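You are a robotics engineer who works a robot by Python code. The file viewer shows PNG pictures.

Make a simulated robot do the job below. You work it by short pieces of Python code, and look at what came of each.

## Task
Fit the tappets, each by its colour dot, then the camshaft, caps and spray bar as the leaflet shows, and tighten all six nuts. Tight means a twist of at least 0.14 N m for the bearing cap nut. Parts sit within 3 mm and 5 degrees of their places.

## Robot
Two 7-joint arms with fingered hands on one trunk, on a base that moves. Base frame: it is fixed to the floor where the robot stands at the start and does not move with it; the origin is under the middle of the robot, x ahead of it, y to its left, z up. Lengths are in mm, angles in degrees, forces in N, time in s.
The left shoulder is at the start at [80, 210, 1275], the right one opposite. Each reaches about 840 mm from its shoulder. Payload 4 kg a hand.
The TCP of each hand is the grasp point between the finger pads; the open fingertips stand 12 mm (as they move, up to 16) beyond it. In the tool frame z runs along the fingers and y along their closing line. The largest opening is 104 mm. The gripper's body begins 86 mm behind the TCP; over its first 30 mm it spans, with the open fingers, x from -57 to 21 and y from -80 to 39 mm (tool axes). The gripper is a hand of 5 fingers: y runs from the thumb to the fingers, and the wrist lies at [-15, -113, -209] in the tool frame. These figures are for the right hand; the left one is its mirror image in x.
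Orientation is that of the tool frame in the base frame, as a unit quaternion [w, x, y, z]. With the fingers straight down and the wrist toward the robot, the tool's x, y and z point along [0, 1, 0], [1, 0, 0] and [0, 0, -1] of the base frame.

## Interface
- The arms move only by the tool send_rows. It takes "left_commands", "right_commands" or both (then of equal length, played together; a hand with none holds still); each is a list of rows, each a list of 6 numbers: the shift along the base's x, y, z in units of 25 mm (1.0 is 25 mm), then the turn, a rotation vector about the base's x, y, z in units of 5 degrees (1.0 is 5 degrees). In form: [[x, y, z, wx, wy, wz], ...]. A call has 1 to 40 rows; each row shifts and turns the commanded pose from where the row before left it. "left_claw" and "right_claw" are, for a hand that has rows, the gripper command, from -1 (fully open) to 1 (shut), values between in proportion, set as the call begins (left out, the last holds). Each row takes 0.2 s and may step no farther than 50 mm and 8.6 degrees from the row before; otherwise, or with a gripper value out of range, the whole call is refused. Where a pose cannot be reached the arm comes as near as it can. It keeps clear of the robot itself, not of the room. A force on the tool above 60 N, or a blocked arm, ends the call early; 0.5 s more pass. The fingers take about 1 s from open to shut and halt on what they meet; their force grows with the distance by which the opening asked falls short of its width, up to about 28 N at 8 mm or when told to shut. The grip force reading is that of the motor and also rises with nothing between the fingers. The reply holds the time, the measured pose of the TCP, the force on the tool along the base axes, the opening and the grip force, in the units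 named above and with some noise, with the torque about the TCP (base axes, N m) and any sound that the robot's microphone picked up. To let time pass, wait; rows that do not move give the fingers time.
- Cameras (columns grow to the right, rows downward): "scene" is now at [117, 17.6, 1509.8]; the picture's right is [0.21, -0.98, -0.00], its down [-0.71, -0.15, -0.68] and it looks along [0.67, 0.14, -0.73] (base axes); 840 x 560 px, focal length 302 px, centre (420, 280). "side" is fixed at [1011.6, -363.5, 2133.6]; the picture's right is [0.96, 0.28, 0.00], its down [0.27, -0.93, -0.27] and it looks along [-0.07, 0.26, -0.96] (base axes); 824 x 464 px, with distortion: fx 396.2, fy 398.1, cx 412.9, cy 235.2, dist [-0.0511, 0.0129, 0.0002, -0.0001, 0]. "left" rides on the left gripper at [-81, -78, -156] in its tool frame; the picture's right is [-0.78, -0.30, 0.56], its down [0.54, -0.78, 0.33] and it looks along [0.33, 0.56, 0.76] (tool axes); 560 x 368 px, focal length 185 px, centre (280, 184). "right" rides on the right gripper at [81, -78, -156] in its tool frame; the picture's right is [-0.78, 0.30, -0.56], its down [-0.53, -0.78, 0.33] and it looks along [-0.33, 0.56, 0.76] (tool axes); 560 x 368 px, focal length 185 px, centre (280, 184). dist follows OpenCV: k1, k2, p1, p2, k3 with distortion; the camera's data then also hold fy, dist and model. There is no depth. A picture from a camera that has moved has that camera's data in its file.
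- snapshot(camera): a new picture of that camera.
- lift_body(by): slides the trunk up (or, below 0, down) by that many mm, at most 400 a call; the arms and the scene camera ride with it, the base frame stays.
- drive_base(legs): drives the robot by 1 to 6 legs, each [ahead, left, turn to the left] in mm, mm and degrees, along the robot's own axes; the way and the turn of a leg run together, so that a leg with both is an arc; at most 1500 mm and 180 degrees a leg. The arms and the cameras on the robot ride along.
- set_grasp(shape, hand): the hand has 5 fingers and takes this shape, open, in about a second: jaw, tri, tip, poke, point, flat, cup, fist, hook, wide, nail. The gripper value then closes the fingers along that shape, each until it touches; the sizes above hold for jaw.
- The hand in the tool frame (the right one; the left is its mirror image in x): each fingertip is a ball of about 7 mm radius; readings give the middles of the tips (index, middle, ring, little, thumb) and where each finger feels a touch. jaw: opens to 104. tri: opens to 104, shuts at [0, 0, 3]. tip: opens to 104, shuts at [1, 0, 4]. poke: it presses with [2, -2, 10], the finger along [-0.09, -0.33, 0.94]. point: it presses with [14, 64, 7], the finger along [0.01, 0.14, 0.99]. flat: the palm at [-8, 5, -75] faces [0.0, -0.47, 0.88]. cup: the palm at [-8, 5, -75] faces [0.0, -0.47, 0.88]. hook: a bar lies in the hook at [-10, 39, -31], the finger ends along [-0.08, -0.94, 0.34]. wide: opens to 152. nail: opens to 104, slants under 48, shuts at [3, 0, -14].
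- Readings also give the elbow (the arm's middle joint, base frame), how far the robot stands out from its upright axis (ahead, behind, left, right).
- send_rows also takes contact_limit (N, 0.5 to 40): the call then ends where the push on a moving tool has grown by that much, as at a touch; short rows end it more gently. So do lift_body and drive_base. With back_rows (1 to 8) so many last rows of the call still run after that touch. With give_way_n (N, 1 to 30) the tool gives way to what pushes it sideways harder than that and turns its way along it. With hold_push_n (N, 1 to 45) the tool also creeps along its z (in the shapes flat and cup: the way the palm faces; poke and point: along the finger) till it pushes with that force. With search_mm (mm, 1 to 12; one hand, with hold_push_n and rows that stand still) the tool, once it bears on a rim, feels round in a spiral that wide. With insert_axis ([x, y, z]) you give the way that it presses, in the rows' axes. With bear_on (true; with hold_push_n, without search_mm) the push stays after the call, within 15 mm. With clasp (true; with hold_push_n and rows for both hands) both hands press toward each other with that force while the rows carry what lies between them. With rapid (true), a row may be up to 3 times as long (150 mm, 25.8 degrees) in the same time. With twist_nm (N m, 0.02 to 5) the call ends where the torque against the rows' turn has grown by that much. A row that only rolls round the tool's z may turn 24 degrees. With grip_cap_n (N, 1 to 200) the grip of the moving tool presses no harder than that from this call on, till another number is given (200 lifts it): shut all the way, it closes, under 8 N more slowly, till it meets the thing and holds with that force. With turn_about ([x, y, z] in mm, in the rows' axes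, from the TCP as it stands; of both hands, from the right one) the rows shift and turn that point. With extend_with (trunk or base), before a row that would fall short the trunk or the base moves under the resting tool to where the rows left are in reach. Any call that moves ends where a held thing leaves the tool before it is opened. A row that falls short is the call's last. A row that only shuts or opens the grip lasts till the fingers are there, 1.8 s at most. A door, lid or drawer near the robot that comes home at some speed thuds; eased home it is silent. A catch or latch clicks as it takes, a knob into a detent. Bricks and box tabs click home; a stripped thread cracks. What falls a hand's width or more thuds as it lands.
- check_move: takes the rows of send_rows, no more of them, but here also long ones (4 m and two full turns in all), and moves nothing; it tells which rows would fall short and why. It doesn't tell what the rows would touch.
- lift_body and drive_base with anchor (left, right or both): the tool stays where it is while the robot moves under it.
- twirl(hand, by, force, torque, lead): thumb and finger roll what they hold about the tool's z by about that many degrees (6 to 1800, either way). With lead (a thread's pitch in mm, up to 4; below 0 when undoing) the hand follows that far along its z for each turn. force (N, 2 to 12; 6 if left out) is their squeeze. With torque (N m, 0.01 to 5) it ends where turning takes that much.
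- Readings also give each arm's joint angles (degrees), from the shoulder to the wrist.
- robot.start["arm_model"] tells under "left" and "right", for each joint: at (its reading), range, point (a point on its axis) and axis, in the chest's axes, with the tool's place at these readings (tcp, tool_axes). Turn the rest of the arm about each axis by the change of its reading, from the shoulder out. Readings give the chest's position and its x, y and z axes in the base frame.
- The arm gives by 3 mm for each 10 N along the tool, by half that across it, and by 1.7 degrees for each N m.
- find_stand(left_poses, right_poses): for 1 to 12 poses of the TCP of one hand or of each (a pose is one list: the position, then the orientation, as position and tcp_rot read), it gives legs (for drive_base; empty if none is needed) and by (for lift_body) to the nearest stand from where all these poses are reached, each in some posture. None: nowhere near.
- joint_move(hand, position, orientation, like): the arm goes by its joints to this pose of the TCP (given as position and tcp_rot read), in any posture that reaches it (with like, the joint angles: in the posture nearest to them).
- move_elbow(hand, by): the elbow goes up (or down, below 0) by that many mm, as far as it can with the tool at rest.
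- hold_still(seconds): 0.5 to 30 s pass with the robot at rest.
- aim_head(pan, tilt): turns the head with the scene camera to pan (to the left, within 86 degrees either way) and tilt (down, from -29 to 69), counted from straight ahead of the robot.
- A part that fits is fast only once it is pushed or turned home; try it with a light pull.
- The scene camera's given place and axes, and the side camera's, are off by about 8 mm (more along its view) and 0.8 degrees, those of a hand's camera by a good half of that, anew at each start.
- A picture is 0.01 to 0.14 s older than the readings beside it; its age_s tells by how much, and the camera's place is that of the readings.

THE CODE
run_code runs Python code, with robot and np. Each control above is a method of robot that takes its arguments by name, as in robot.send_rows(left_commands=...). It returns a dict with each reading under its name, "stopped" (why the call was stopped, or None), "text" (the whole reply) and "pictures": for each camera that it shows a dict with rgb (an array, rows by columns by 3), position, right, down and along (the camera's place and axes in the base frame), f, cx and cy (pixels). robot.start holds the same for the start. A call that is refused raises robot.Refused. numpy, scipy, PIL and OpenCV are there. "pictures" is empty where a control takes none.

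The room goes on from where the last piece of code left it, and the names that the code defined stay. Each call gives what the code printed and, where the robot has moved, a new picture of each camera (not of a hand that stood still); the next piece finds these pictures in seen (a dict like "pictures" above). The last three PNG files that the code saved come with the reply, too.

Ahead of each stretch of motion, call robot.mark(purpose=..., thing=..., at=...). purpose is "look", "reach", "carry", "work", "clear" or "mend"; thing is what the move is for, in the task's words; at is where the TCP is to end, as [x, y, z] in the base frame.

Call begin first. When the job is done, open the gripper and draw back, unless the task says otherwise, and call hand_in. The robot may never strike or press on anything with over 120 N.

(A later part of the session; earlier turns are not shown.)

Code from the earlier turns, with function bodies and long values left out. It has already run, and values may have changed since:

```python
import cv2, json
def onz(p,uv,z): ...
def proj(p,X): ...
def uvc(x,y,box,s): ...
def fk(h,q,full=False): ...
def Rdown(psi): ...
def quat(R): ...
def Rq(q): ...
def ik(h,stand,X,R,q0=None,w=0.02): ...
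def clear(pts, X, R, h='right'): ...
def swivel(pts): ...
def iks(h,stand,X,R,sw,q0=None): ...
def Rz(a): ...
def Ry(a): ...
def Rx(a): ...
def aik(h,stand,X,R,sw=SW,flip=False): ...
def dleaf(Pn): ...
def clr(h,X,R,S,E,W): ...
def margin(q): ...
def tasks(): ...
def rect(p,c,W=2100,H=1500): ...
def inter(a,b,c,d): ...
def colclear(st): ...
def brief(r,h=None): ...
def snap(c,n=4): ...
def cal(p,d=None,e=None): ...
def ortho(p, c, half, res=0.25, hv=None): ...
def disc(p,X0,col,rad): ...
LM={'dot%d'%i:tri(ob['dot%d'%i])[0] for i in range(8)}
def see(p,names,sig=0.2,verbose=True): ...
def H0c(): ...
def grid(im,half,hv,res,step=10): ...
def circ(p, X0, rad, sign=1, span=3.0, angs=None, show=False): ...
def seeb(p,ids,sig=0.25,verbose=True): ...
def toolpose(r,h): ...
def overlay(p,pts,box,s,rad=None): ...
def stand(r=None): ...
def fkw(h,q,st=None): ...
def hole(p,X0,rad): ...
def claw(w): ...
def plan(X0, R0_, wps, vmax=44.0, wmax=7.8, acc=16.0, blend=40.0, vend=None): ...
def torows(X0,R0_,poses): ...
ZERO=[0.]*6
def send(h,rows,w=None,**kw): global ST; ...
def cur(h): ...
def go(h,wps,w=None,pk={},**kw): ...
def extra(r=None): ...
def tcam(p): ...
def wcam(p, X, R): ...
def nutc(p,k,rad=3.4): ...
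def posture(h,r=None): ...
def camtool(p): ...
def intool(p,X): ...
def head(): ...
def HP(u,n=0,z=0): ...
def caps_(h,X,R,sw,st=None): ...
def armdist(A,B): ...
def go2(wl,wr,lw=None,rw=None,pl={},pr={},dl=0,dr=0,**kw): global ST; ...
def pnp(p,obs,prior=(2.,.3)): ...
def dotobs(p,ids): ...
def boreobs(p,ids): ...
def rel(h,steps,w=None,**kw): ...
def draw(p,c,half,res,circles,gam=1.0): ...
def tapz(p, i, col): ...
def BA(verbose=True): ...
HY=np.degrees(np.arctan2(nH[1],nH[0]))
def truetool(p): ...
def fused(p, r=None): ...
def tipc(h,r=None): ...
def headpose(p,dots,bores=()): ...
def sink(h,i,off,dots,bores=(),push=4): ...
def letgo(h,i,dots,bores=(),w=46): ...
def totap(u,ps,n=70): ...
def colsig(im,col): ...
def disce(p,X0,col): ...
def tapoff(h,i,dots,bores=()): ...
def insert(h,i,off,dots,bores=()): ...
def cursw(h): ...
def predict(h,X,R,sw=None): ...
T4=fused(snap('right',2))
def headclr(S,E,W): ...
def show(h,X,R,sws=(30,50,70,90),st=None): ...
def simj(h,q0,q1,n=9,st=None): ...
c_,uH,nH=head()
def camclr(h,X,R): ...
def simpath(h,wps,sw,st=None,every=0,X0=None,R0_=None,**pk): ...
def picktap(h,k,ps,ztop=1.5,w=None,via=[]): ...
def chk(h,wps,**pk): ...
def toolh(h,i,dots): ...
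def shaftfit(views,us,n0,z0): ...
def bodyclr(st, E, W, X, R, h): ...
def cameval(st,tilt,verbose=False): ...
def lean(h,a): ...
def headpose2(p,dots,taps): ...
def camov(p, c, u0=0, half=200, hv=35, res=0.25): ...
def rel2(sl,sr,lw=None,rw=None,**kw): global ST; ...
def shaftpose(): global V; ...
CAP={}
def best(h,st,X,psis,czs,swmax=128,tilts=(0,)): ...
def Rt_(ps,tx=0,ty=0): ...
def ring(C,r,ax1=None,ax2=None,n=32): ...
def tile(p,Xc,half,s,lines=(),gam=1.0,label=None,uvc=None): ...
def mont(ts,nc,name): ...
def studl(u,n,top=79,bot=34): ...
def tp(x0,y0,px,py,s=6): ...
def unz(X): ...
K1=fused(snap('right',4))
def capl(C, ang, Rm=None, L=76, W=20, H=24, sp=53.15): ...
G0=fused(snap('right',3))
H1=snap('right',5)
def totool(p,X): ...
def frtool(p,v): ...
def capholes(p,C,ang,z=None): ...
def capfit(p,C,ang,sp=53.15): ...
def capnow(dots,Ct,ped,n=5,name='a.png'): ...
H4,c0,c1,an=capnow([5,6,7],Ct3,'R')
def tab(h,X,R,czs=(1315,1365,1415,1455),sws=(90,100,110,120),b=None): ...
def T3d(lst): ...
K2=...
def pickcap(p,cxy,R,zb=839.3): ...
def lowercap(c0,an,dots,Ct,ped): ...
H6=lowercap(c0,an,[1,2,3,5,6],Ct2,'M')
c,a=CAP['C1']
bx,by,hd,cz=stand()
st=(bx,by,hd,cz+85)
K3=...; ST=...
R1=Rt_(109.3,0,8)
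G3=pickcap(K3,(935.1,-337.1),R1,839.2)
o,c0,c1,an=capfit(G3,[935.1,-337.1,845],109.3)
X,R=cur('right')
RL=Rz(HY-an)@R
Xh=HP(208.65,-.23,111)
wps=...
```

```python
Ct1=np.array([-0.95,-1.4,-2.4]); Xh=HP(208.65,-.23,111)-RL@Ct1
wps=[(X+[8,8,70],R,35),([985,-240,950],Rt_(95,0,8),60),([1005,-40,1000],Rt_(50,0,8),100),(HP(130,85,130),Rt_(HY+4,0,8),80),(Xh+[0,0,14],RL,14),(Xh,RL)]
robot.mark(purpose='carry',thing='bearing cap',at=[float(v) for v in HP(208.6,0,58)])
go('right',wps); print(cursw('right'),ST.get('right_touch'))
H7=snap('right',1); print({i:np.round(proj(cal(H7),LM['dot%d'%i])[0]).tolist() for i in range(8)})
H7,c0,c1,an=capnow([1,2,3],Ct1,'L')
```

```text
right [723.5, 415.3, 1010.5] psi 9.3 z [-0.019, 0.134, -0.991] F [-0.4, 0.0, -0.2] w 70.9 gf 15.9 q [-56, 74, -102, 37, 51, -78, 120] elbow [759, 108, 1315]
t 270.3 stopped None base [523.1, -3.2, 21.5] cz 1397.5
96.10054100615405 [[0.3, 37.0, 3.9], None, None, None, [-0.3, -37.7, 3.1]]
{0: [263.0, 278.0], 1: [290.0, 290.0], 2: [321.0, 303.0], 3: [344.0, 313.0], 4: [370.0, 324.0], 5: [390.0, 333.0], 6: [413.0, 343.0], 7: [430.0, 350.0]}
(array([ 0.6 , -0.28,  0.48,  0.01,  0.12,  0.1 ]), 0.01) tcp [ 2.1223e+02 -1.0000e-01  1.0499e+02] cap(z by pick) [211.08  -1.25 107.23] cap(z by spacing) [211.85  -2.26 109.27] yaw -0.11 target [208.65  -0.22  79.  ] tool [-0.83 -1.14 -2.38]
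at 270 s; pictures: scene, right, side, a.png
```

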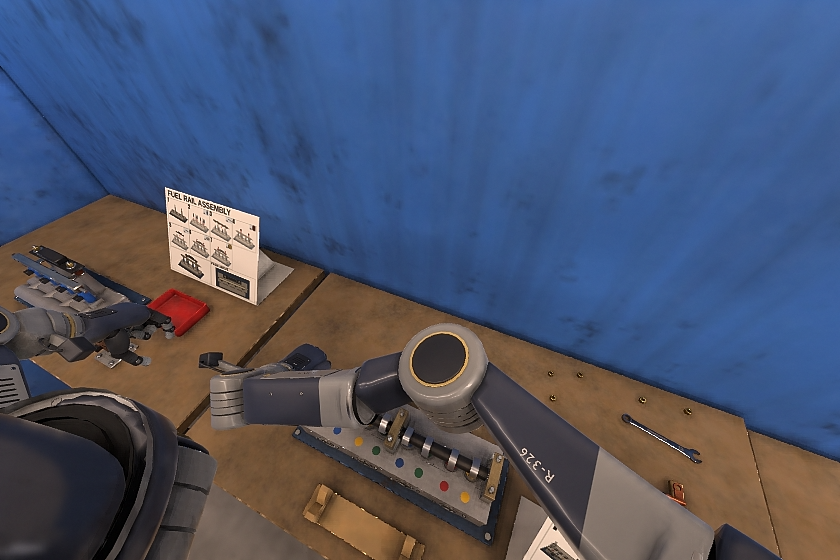

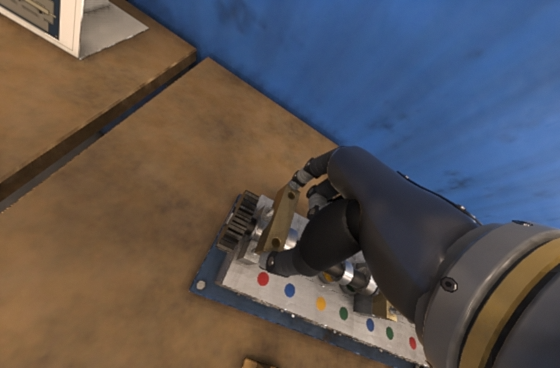

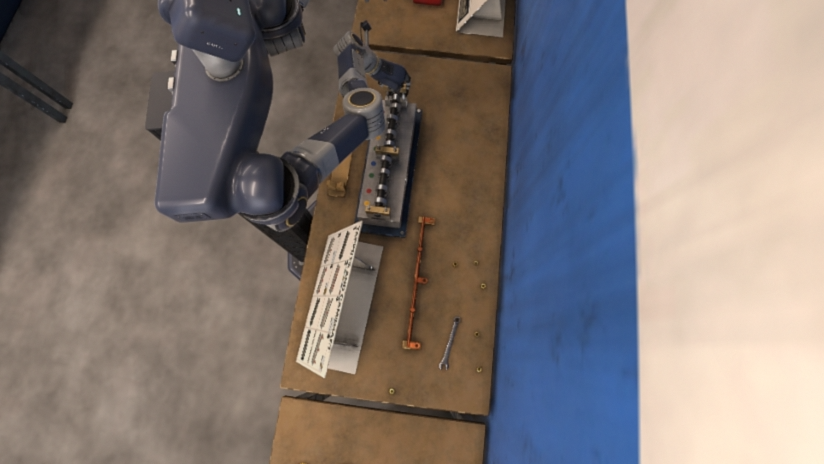

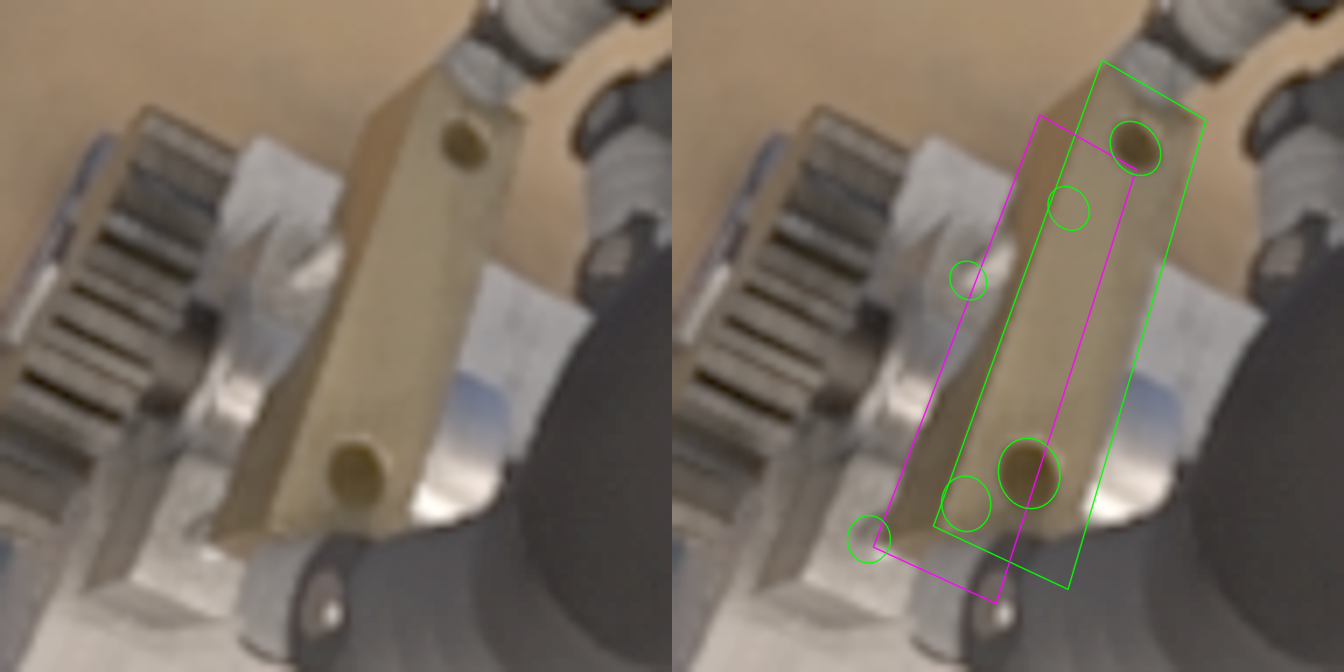

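```python
H8=lowercap(c0,an,[0,1,2,3,4,5],Ct1,'L')
```

```text
(array([ 0.34,  0.46,  0.82,  0.03,  0.02, -0.07]), 0.06) tcp [209.73   2.54 105.01] cap(z by pick) [208.54   1.34 107.25] cap(z by spacing) [209.18   0.5  108.93] yaw -0.19 target [208.65  -0.22  79.  ] tool [-0.87 -1.19 -2.39]
left to correct [-1.28 -0.29] 0.19
right [726.9, 413.6, 962.8] psi 9.2 z [-0.018, 0.136, -0.991] F [-1.4, 0.4, 0.5] w 70.9 gf 15.9 q [-59, 68, -101, 28, 49, -72, 120] elbow [740, 102, 1290]
t 274.8 stopped stopped in row 16 (right hand): the force on the tool changed by as much as was asked; the commanded pose now lies on the row's line, as far along as the tool got base [523.1, -3.2, 21.5] cz 1397.4
[ 2.0949e+02 -1.3000e-01  5.8050e+01] [-0.03, 0.02, -0.04] [[0.3, 36.7, 3.5], None, None, None, [0.1, -38.5, 3.3]]
(array([-0.44, -1.19,  1.88,  0.06,  0.29, -0.08]), 0.43) tcp [209.81   2.36  57.31] cap(z by pick) [208.34  -0.22  59.56] cap(z by spacing) [ 2.083e+02 -1.700e-01  5.946e+01] yaw -0.75 target [208.65  -0.22  79.  ] tool [-1.16 -2.56 -2.43]
at 275 s; pictures: scene, right, side, a.png, b.png
```

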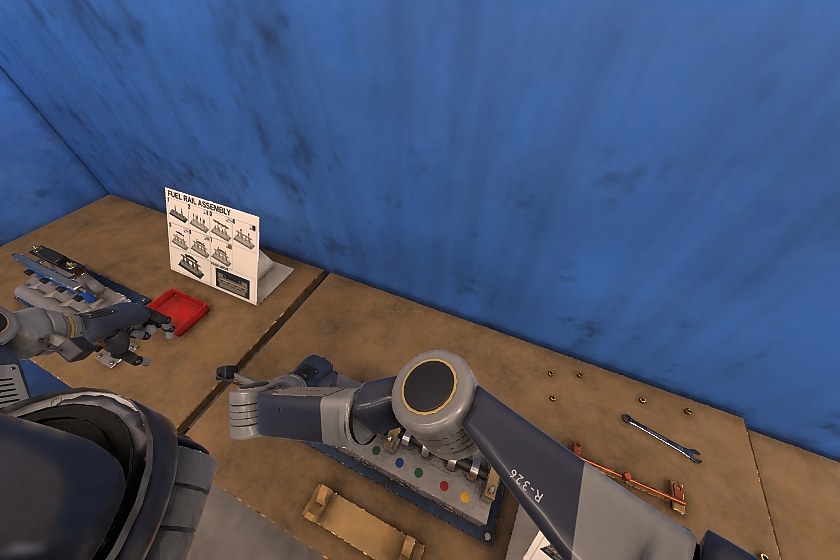

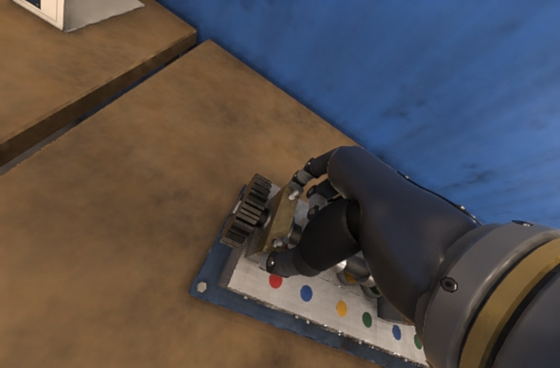

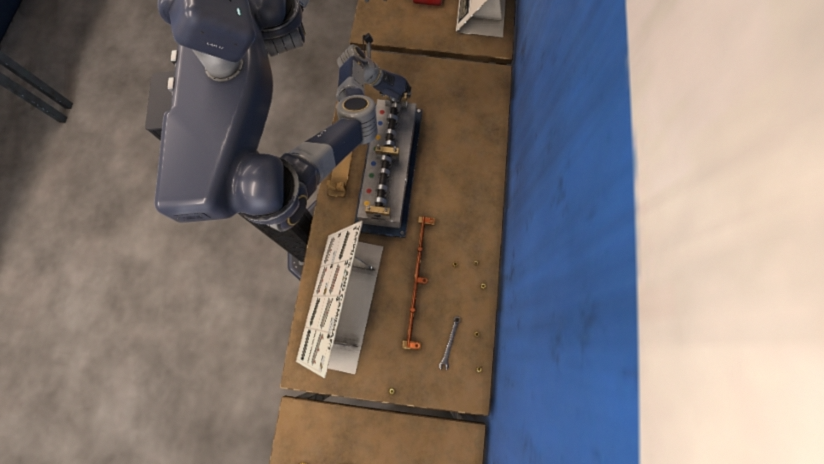

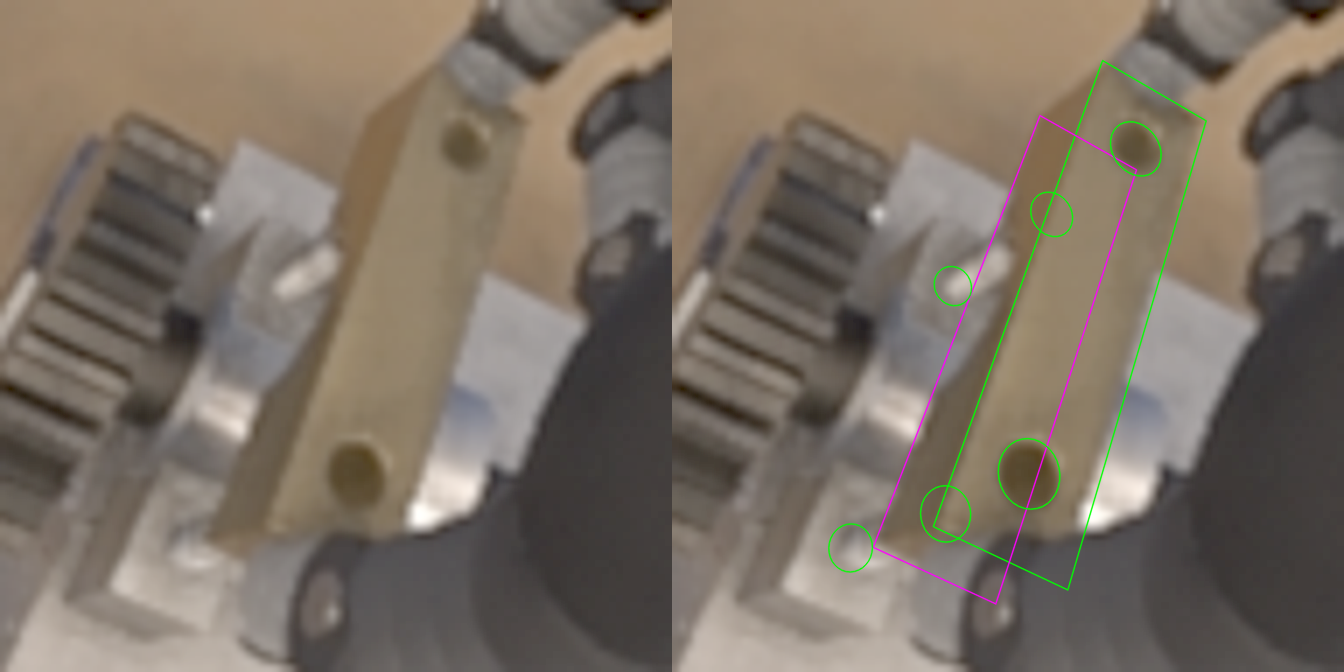

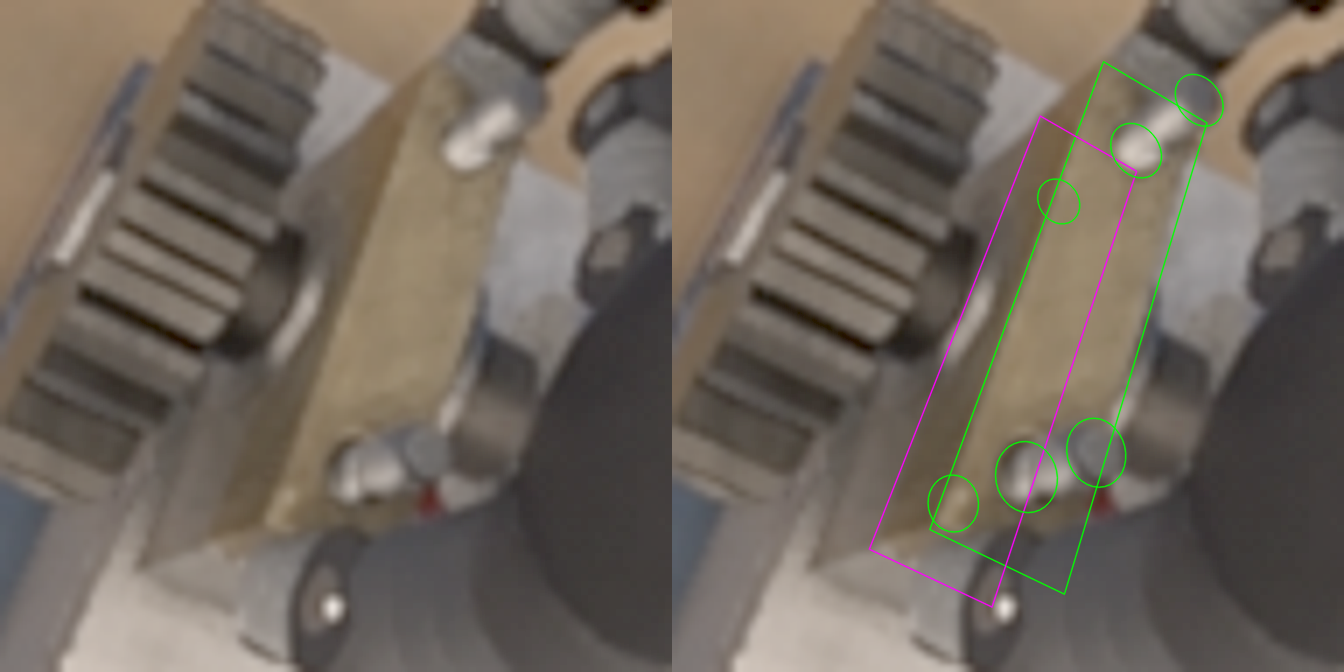

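```python
bx,by,hd,cz=stand(); print(cursw('right'))
BY=8.96; bu=np.array([-np.sin(np.radians(BY)),np.cos(np.radians(BY)),0]); bn=np.array([np.cos(np.radians(BY)),np.sin(np.radians(BY)),0])
BM=np.array([992.4,-149.7,834.7]); BC=BM-26.6*bn+[0,0,4]
print(BC,unz(BC))
for du in (-26,26):
  for tx in (0,8,15):
    print('du',du,'tilt',tx); tab('right',BC+du*bu+[0,0,3],Rt_(BY,tx,0),czs=(1315,1397),sws=(90,100,110,120))
for tx in (8,15): print('place',tx); tab('right',HP(-26,0,70),Rt_(HY,tx,0),czs=(1397,))
def barl(M,yaw,R=None):
    # M: centre of the middle hole on the tab's top
    R=Rz(yaw) if R is None else R; n_,u_,z_=R.T; M=np.array(M); C=M-26.6*n_+4*z_
    L=[ring(M+k*208.7*u_,4.6,u_,n_) for k in (-1,0,1)]+[(np.array([C-217*u_,C+217*u_]),(255,0,255))]+[(ring(C+k*104*u_+15*z_,7,u_,n_),(0,255,255)) for k in (-1,1)]
    return L
L=barl(BM,BY)
mont([tile(K1,BC,56,4,L,.8,'K1'),tile(K1,BC-104*bu,56,4,L,.8),tile(K1,BC+160*bu,56,4,L,.8),tile(T4,BC,56,4,L,.8,'T4'),tile(T4,BC+70*bu,56,4,L,.8),tile(G3,BC-209*bu,56,4,L,.8,'G3'),tile(K2,BC-209*bu,56,4,L,.8,'K2'),tile(K3,BC+209*bu,56,4,L,.8,'K3'),tile(K3,BC-209*bu,56,4,L,.8,'K3')],3,'a.png')
```

```text
95.16114735579295
[ 966.12459151 -153.84281409  838.7       ] [-388.74  145.92  -66.05]
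du -26 tilt 0
   1315 q4 107 hand 23 [(90, -47, 7, -40), (100, -33, 6, -40), (110, -18, 3, -41), (120, -6, -1, -42)]
   1397 q4 90 hand 23 [(90, -34, 5, -33), (100, -24, 2, -34), (110, -13, -1, -36), (120, -3, -5, -38)]
du -26 tilt 8
   1315 q4 105 hand 45 [(90, -21, 13, -45), (100, -3, 12, -42), (110, 13, 7, -40), (120, 25, 3, -38)]
   1397 q4 89 hand 45 [(90, -7, 11, -36), (100, 6, 7, -35), (110, 18, 3, -34), (120, 28, -1, -34)]
du -26 tilt 15
   1315 q4 102 hand 70 [(90, 0, 18, -49), (100, 20, 16, -45), (110, 38, 11, -41), (120, 51, 6, -37)]
   1397 q4 87 hand 70 [(90, 16, 15, -40), (100, 31, 11, -37), (110, 44, 6, -34), (120, 54, 2, -32)]
du 26 tilt 0
   1315 q4 108 hand 20 [(90, -32, 7, -50), (100, -14, 4, -51), (110, -2, 1, -52), (120, 6, -3, -52)]
   1397 q4 92 hand 20 [(90, -23, 3, -43), (100, -11, 0, -45), (110, -1, -3, -46), (120, 6, -6, -48)]
du 26 tilt 8
   1315 q4 107 hand 42 [(90, -5, 13, -52), (100, 13, 10, -50), (110, 26, 6, -48), (120, 34, 2, -46)]
   1397 q4 91 hand 42 [(90, 5, 9, -43), (100, 18, 5, -42), (110, 28, 2, -42), (120, 34, -3, -41)]
du 26 tilt 15
   1315 q4 104 hand 67 [(90, 15, 18, -54), (100, 36, 14, -50), (110, 51, 10, -46), (120, 59, 5, -42)]
   1397 q4 89 hand 67 [(90, 28, 14, -44), (100, 43, 10, -42), (110, 53, 5, -39), (120, 60, 1, -37)]
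place 8
   1397 q4 94 hand 195 [(90, 161, 26, -89), (100, 182, 27, -84), (110, 198, 21, -78), (120, 211, 15, -71)]
place 15
   1397 q4 94 hand 196 [(90, 164, 32, -83), (100, 184, 28, -78), (110, 199, 22, -71), (120, 211, 16, -65)]
at 275 s; pictures: a.png
```

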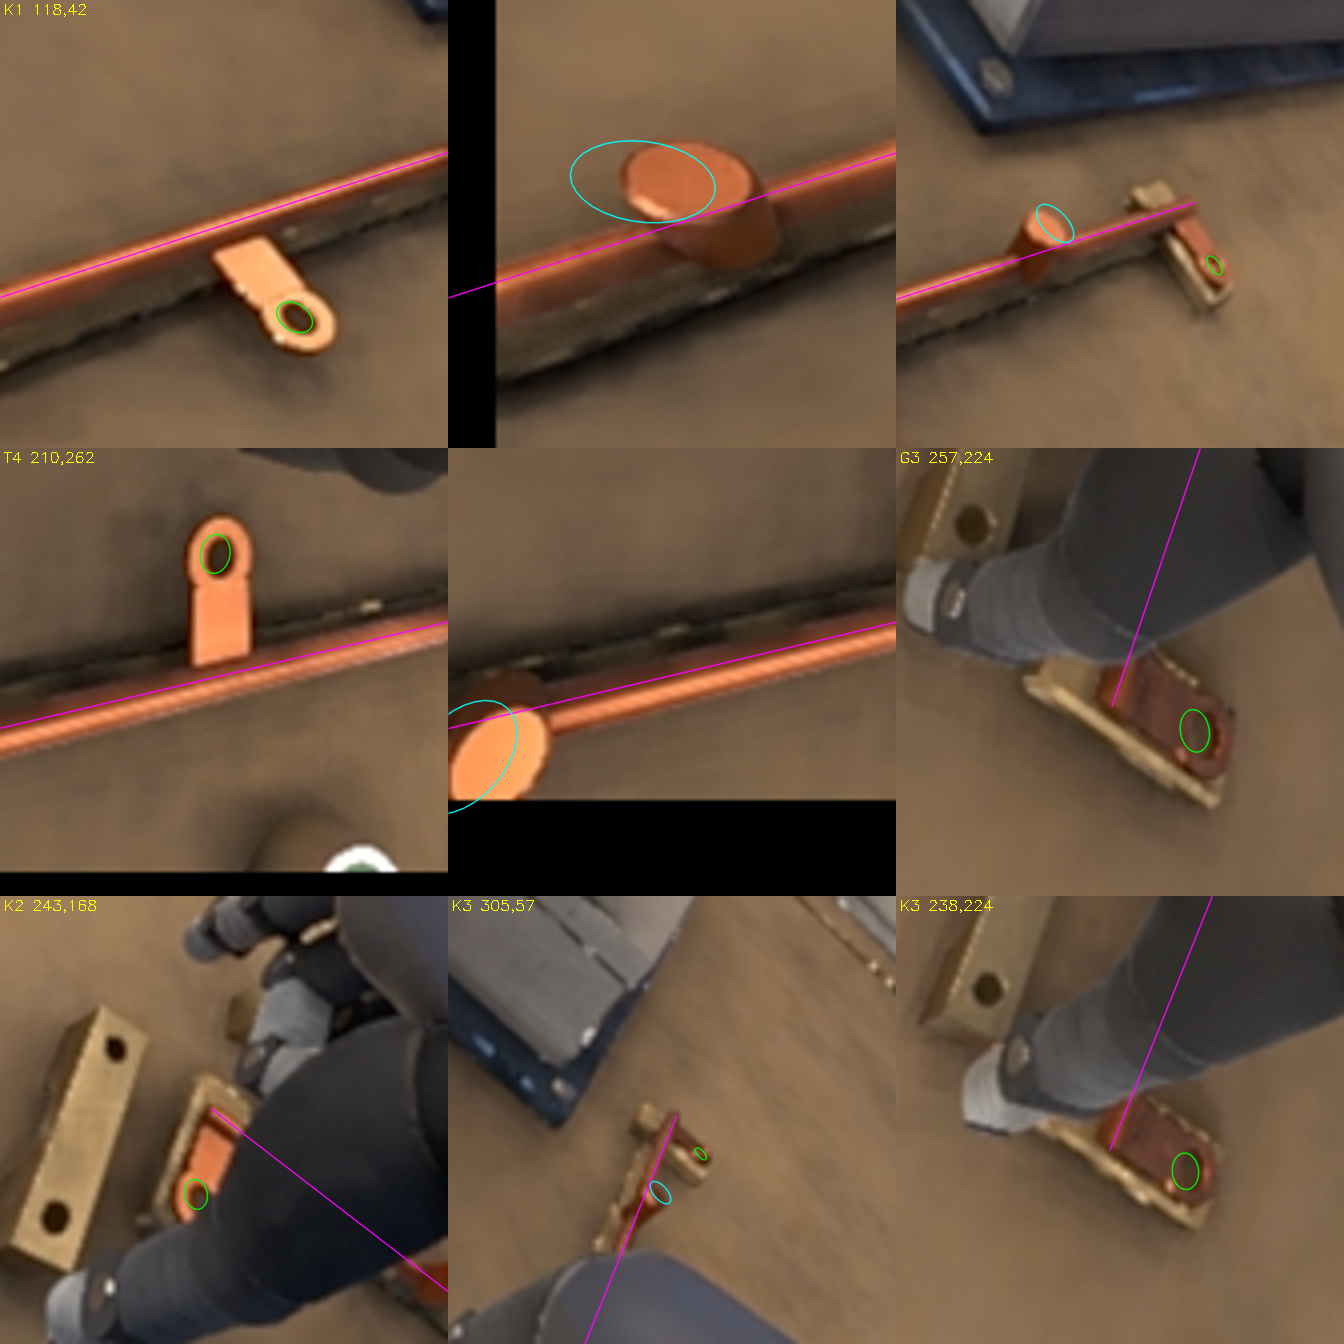

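```python
ZZ=np.array([0,0,1.])
def lobel(u): return [ring(HP(u,0,35.5),16,nH,ZZ),(ring(HP(u,0,35.5),23,nH,ZZ),(255,0,255)),(np.array([HP(u,0,35.5),HP(u,0,66)]),(0,255,255))]
mont([tile(H1,HP(-28,0,38),48,7,lobel(-35),.8,'H1'),tile(H4,HP(-28,0,38),48,7,lobel(-35),.8,'H4'),tile(H1,HP(28,0,38),48,7,lobel(21),.8,'H1 +28'),tile(H6,HP(28,0,38),48,7,lobel(35),.8,'H6 +28')],2,'a.png')
```

```text
at 275 s; pictures: a.png
```

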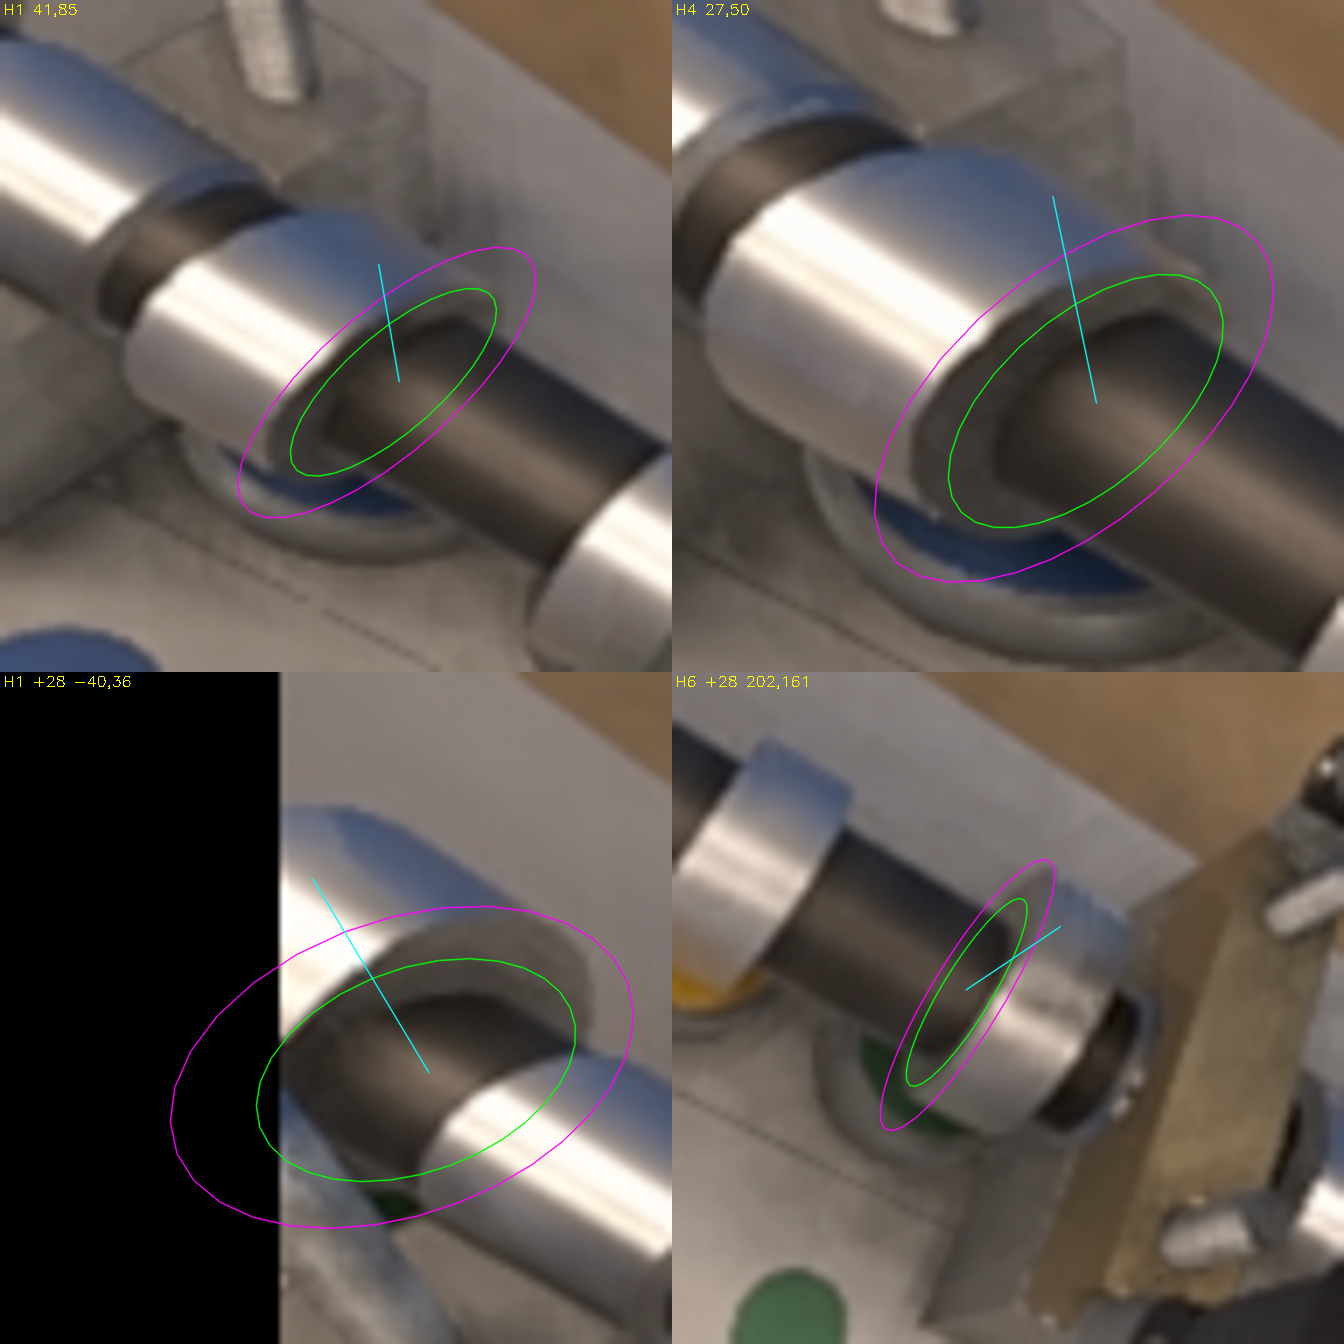

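```python
X,R=cur('right'); RB=Rt_(BY,18,0); XB=BC-29*bu
wps=[(X+[0,0,55],R,25),(HP(120,90,125),Rt_(HY,6,4),80),(HP(-230,175,75),RB,100),(XB+[0,0,85],RB,30),(XB+[0,0,48],RB)]
for sw in (90,100,115): simpath('right',wps,sw,every=2 if sw==100 else 0)
chk('right',wps); tab('right',XB+[0,0,2],RB,czs=(1397,))
```

```text
rows 20 min arm,hand,margin,|q6|,head,cam [ 51.  84.  19.  47. 156. 145.]
0 [727 414 974] unz [209   0  69] stud 26 [ -58   71 -106   31   53  -73  121] [211 414  29  73 156 156]
2 [ 755  393 1021] unz [185  24 116] stud 24 [ -47   77 -106   47   55  -78  121] [221 395  37  78 198 189]
4 [ 821  336 1026] unz [118  80 121] stud 106 [ -29   80 -108   64   57  -78  118] [220 340  37  78 211 192]
6 [ 864  260 1018] unz [ 36 110 113] stud 92 [ -12   80 -111   79   55  -76  117] [222 272  36  76 194 207]
8 [ 897  180 1006] unz [-49 131 101] stud 116 [   4   80 -115   91   52  -73  114] [195 206  32  73 199 183]
10 [931  99 994] unz [-133  151   89] stud 147 [  22   79 -118   99   49  -68  106] [163 157  29  68 194 187]
12 [958  17 979] unz [-219  165   74] stud 139 [  39   77 -121  102   46  -63   95] [136 128  26  63 184 190]
14 [970 -67 958] unz [-304  163   53] stud 167 [  58   75 -126  104   42  -57   82] [120 116  21  57 190 160]
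16 [ 970 -152  933] unz [-387  151   28] stud 217 [  76   72 -129  102   39  -49   66] [ 98 101  18  49 216 157]
18 [ 971 -182  894] unz [-418  146  -10] stud 241 [  82   67 -132   96   37  -43   59] [ 69  86  15  43 215 149]
19 [ 971 -182  887] unz [-418  146  -18] stud 241 [  81   66 -132   94   36  -43   59] [ 65  84  15  43 211 145]
rows 20 min arm,hand,margin,|q6|,head,cam [ 65.  84.  15.  43. 156. 145.]
rows 20 min arm,hand,margin,|q6|,head,cam [ 78.  84.   7.  36. 156. 145.]
every row is in reach
   1397 q4 85 hand 82 [(90, 24, 17, -42), (100, 40, 13, -38), (110, 54, 8, -34), (120, 64, 3, -31)]
at 275 s; pictures: scene, side
```

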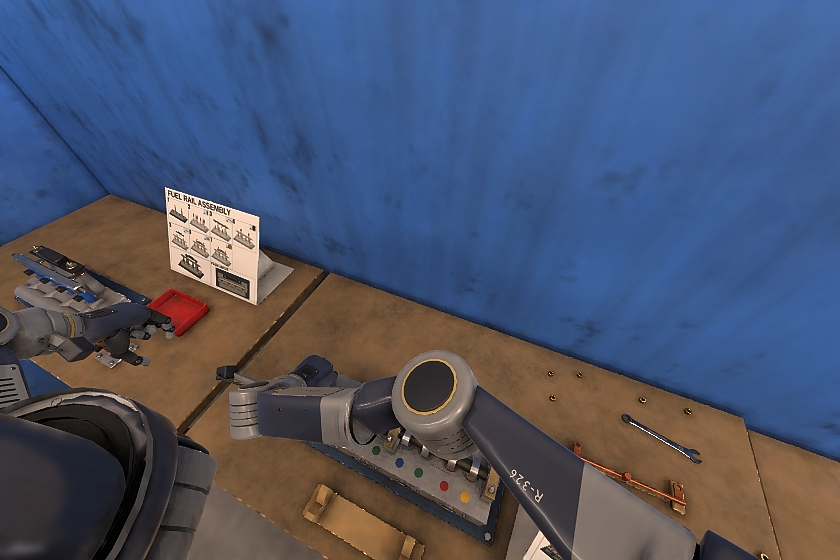

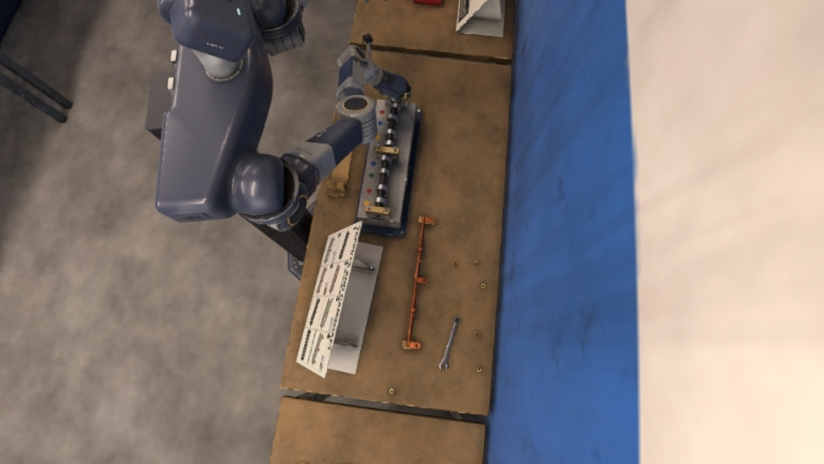

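```python
X,R=cur('right')
robot.mark(purpose='clear',thing='bearing cap',at=[float(v) for v in X+[0,0,55]])
send('right',[ZERO],w=92); brief(ST,'right')
if ST['right_grip_width']>86:
    robot.mark(purpose='reach',thing='spray bar',at=[float(v) for v in XB])
    go('right',wps); print(cursw('right'),predict('right',XB,RB))
    ST=robot.set_grasp(shape='tri',hand='right'); brief(ST,'right'); print(ST['right_fingertips'])
    KB=fused(snap('right',5)); SB=snap('scene',4)
    mont([tile(KB,BC,48,7,barl(BM,BY),.8),tile(KB,BC+100*bu,48,7,barl(BM,BY),.8)],2,'a.png')
```

```text
right [726.9, 413.7, 962.8] psi 9.2 z [-0.018, 0.136, -0.991] F [0.1, -0.9, 0.0] w 94.2 gf 0.0 q [-59, 68, -101, 28, 48, -72, 120] elbow [740, 102, 1290]
t 276.3 stopped None base [523.1, -3.2, 21.5] cz 1397.5
right [972.0, -184.3, 888.5] psi 9.4 z [-0.307, -0.048, -0.95] F [0.2, 0.6, -0.5] w 94.2 gf 0.1 q [79, 68, -134, 94, 37, -40, 63] elbow [815, -419, 1301]
t 281.3 stopped None base [523.1, -3.2, 21.5] cz 1397.7
104.5743924825232 (46, 82, [77, 62, -137, 85, 32, -36, 65])
right [972.0, -184.1, 888.4] psi 9.4 z [-0.307, -0.048, -0.95] F [-0.3, -0.1, 0.0] w 96.1 gf 0.0 q [79, 68, -134, 94, 37, -40, 63] elbow [815, -419, 1301]
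t 282.2 stopped None base [523.1, -3.2, 21.5] cz 1397.7
[[7.9, 59.4, 3.0], [-9.2, 52.9, 4.2], [-25.1, -7.0, -55.0], [-36.6, -8.0, -62.6], [0.6, -59.7, 2.0]]
at 282 s; pictures: scene, right, side, a.png
```

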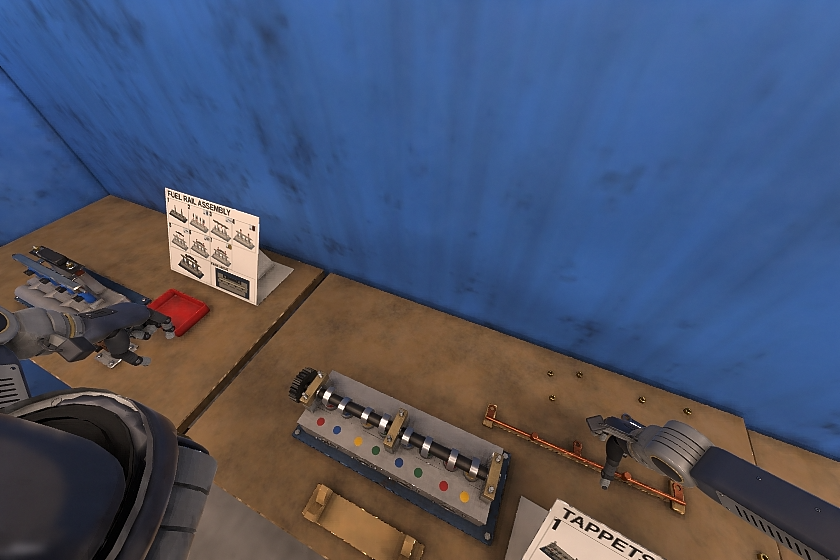

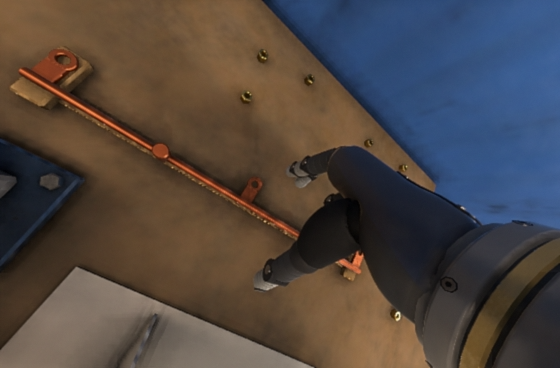

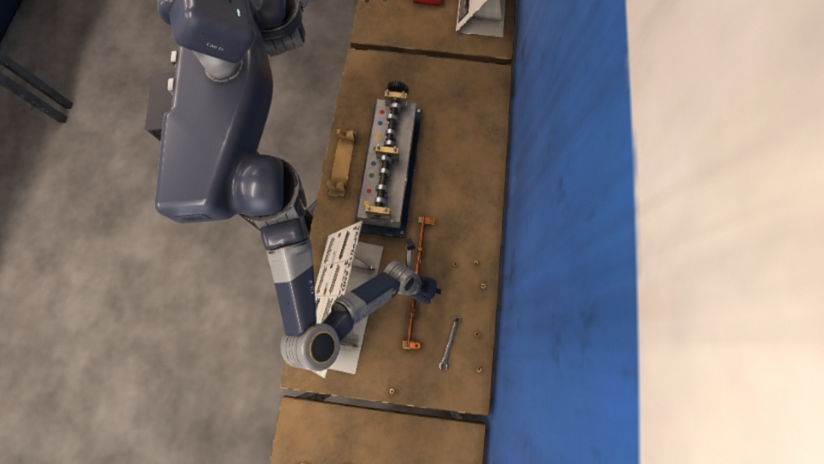

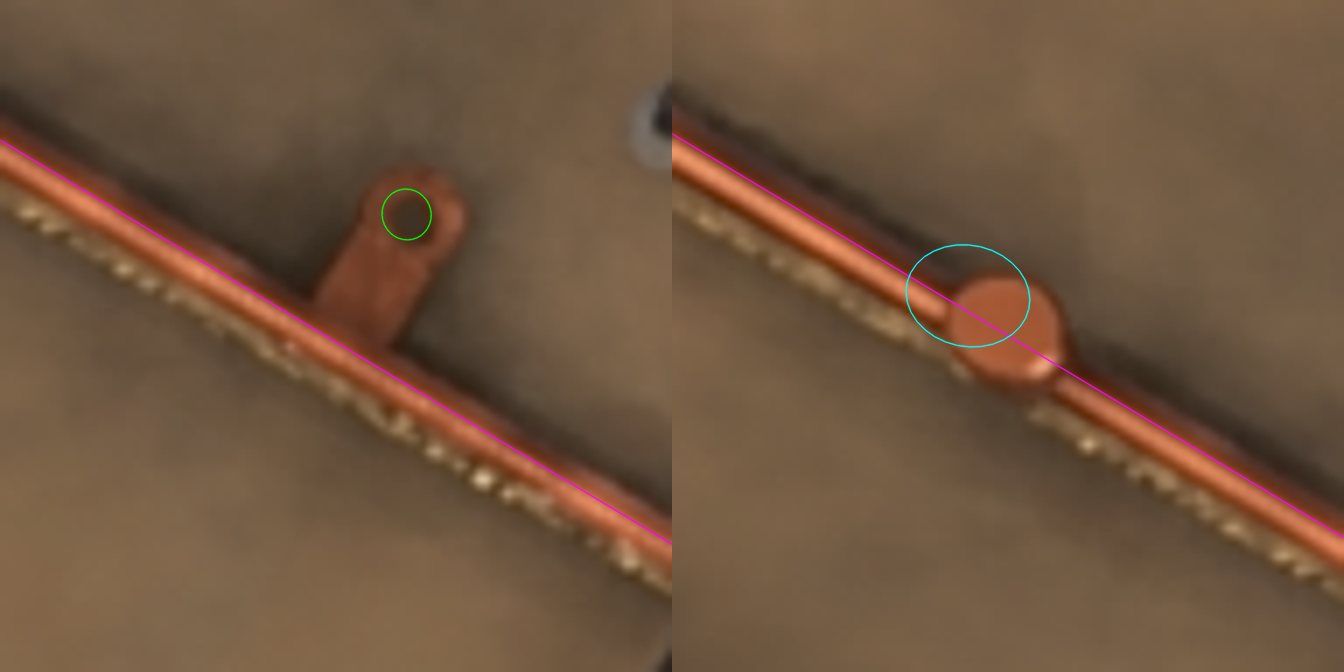

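```python
def redness(p):
    w=p['rgb'].astype(float); q=dict(p); s=(w[...,0]-w[...,1])/(w[...,0]+w[...,1]+8)
    q['rgb']=np.repeat(np.clip(s*600,0,255)[...,None],3,2).astype(np.uint8); return q
def orth(p,c,half,res,lines=(),gam=.8):
    q=cal(p); im,X=ortho(q,c,half,res); im=np.ascontiguousarray((255*(im/255.)**gam).astype(np.uint8))
    for L in lines:
        col=(0,255,0)
        if isinstance(L,tuple): L,col=L
        P=np.array([onz(q,uv,c[2]) for uv in proj(q,np.array(L))])-c
        cv2.polylines(im,[np.round(np.c_[(half-P@uH)/res,(half-P@nH)/res]*16).astype(np.int32)],False,col,1,cv2.LINE_AA,4)
    return im
KR=redness(KB)
om=circ(KR,BM-.8*bu,4.6,1,2); ol=circ(KR,BM+208.7*bu,4.6,1,2.5); print(om,ol)
om2=circ(KR,om[2],8.5,-1,2,angs=np.arange(-100,100,5.)); ol2=circ(KR,ol[2],8.5,-1,2,angs=np.arange(-100,100,5.)); print(om2,ol2)
print(np.linalg.norm(om[2]-ol[2]),np.linalg.norm(om2[2]-ol2[2]),np.degrees(np.arctan2(*(ol2[2]-om2[2])[1::-1]))-90,cal(KB)['position'])
mont([orth(p,c_,42,0.125,[ring(o[2],o[1]),ring(o2[2],o2[1])]) for p in (KB,KR) for c_,o,o2 in [(BM+208.7*bu-15*bn,ol,ol2),(BM-15*bn,om,om2)]],2,'a.png')
q=dict(cal(KB)); q['position']=q['position']-[0,0,48]; print(proj(q,BM+208.7*bu),proj(q,BM),proj(q,BM-208.7*bu))
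```

```text
(array([254.43489764, 183.99752005]), np.float64(3.009063695510648), array([ 992.27428727, -151.21099342,  834.7       ]), np.float64(0.19395793911677806), np.int64(72)) (array([63.54282379, 59.55958438]), np.float64(4.024162330774732), array([959.75822759,  54.40060118, 834.7       ]), np.float64(0.14426634924599657), np.int64(52))
(array([253.72849383, 183.15503648]), np.float64(8.682614860968), array([ 992.47530033, -149.82952376,  834.7       ]), np.float64(0.13845594904385727), np.int64(27)) (array([62.70531843, 60.10135531]), np.float64(10.354464040439902), array([958.91986587,  54.33880455, 834.7       ]), np.float64(0.15735163534282304), np.int64(40))
208.1668128409119 206.90740312336084 9.333227128236828 [ 930.87005756 -109.07975483 1059.1033617 ]
[[15.7753336   7.29221036]] [[267.77324168 179.2074323 ]] [[387.28788403 260.74138797]]
at 282 s; pictures: a.png
```

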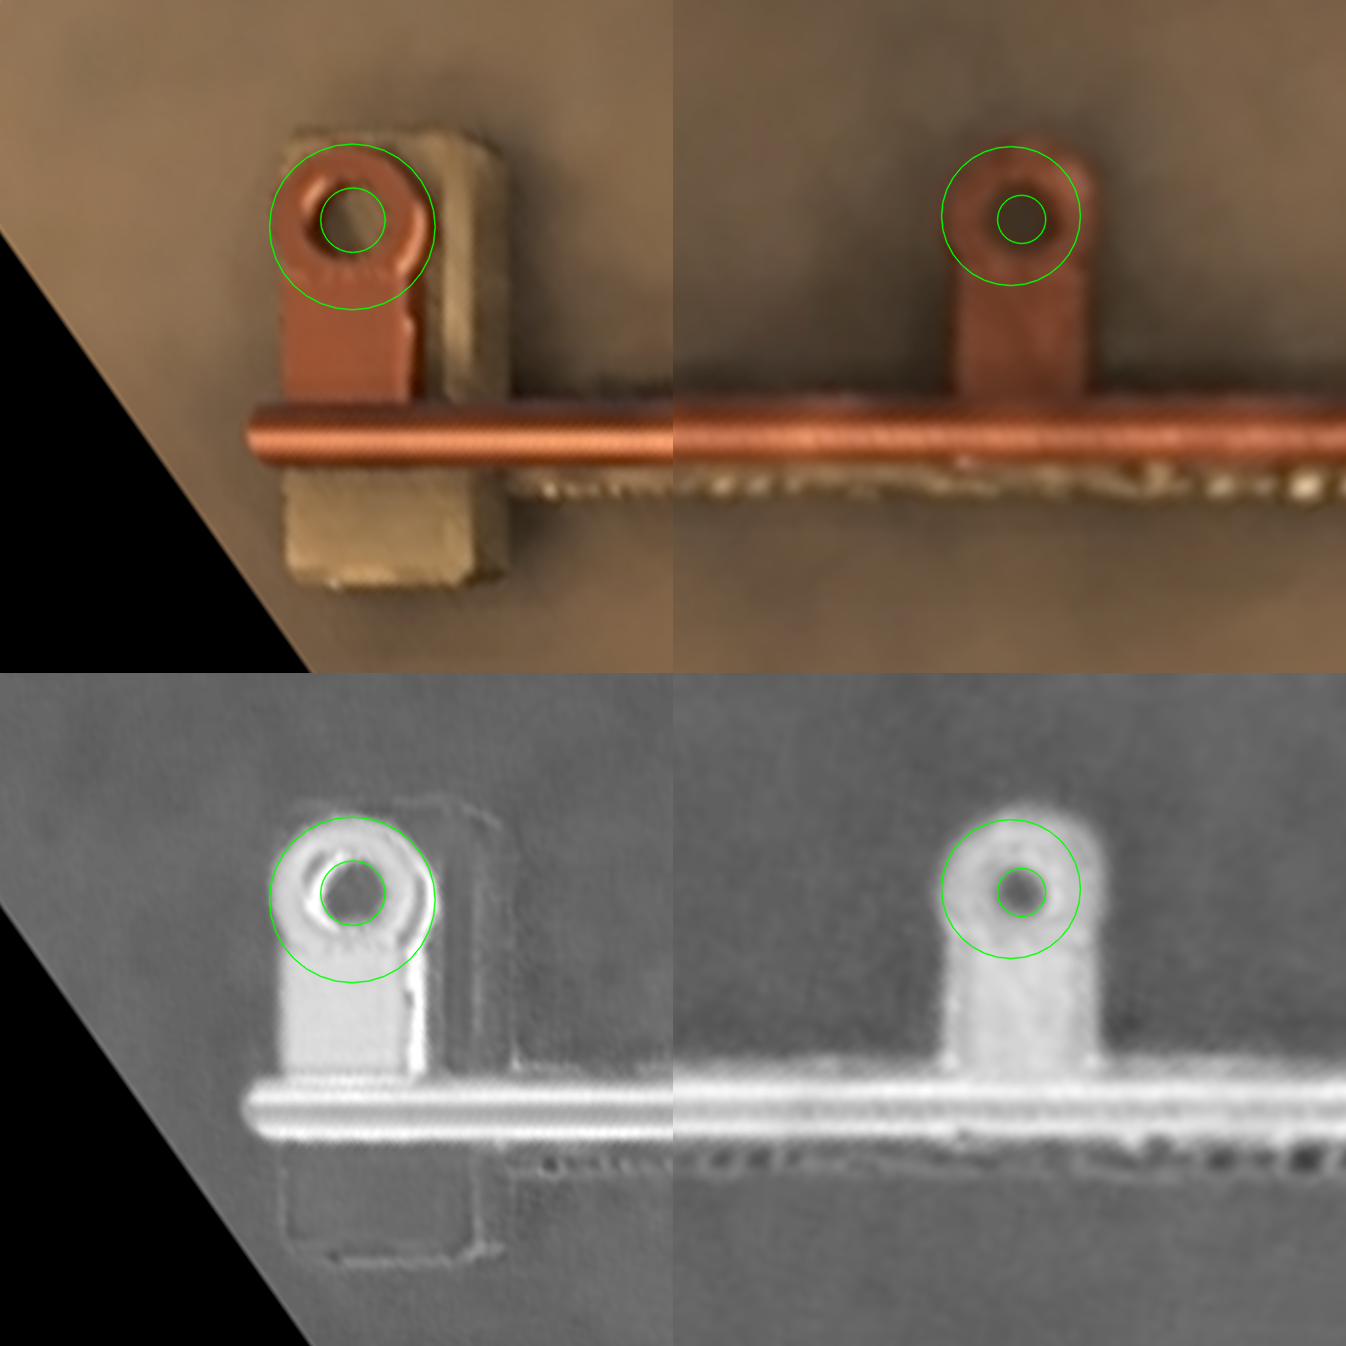

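```python
BM=BM-1.1*bu; BM[2]=834.6; BY=9.03; bu=np.array([-np.sin(np.radians(BY)),np.cos(np.radians(BY)),0]); bn=np.array([np.cos(np.radians(BY)),np.sin(np.radians(BY)),0])
ims=[]
for nm,p in (('KB',KB),('K1',K1),('G0',G0),('T4',T4)):
    q=cal(p); v=q['position']-BM; print(nm,'cam rel n,u,z',np.round([v@bn,v@bu,v[2]]))
    ims.append(orth(p,BM-15*bn,42,0.125,[ring(BM,5),ring(BM,9.3),np.array([BM-27*bn+40*bu,BM-27*bn-40*bu])]))
mont(ims,2,'a.png')
```

```text
KB cam rel n,u,z [-54.  51. 225.]
K1 cam rel n,u,z [  65. -125.  190.]
G0 cam rel n,u,z [  64. -120.  153.]
T4 cam rel n,u,z [ 28. 113. 199.]
at 282 s; pictures: a.png
```

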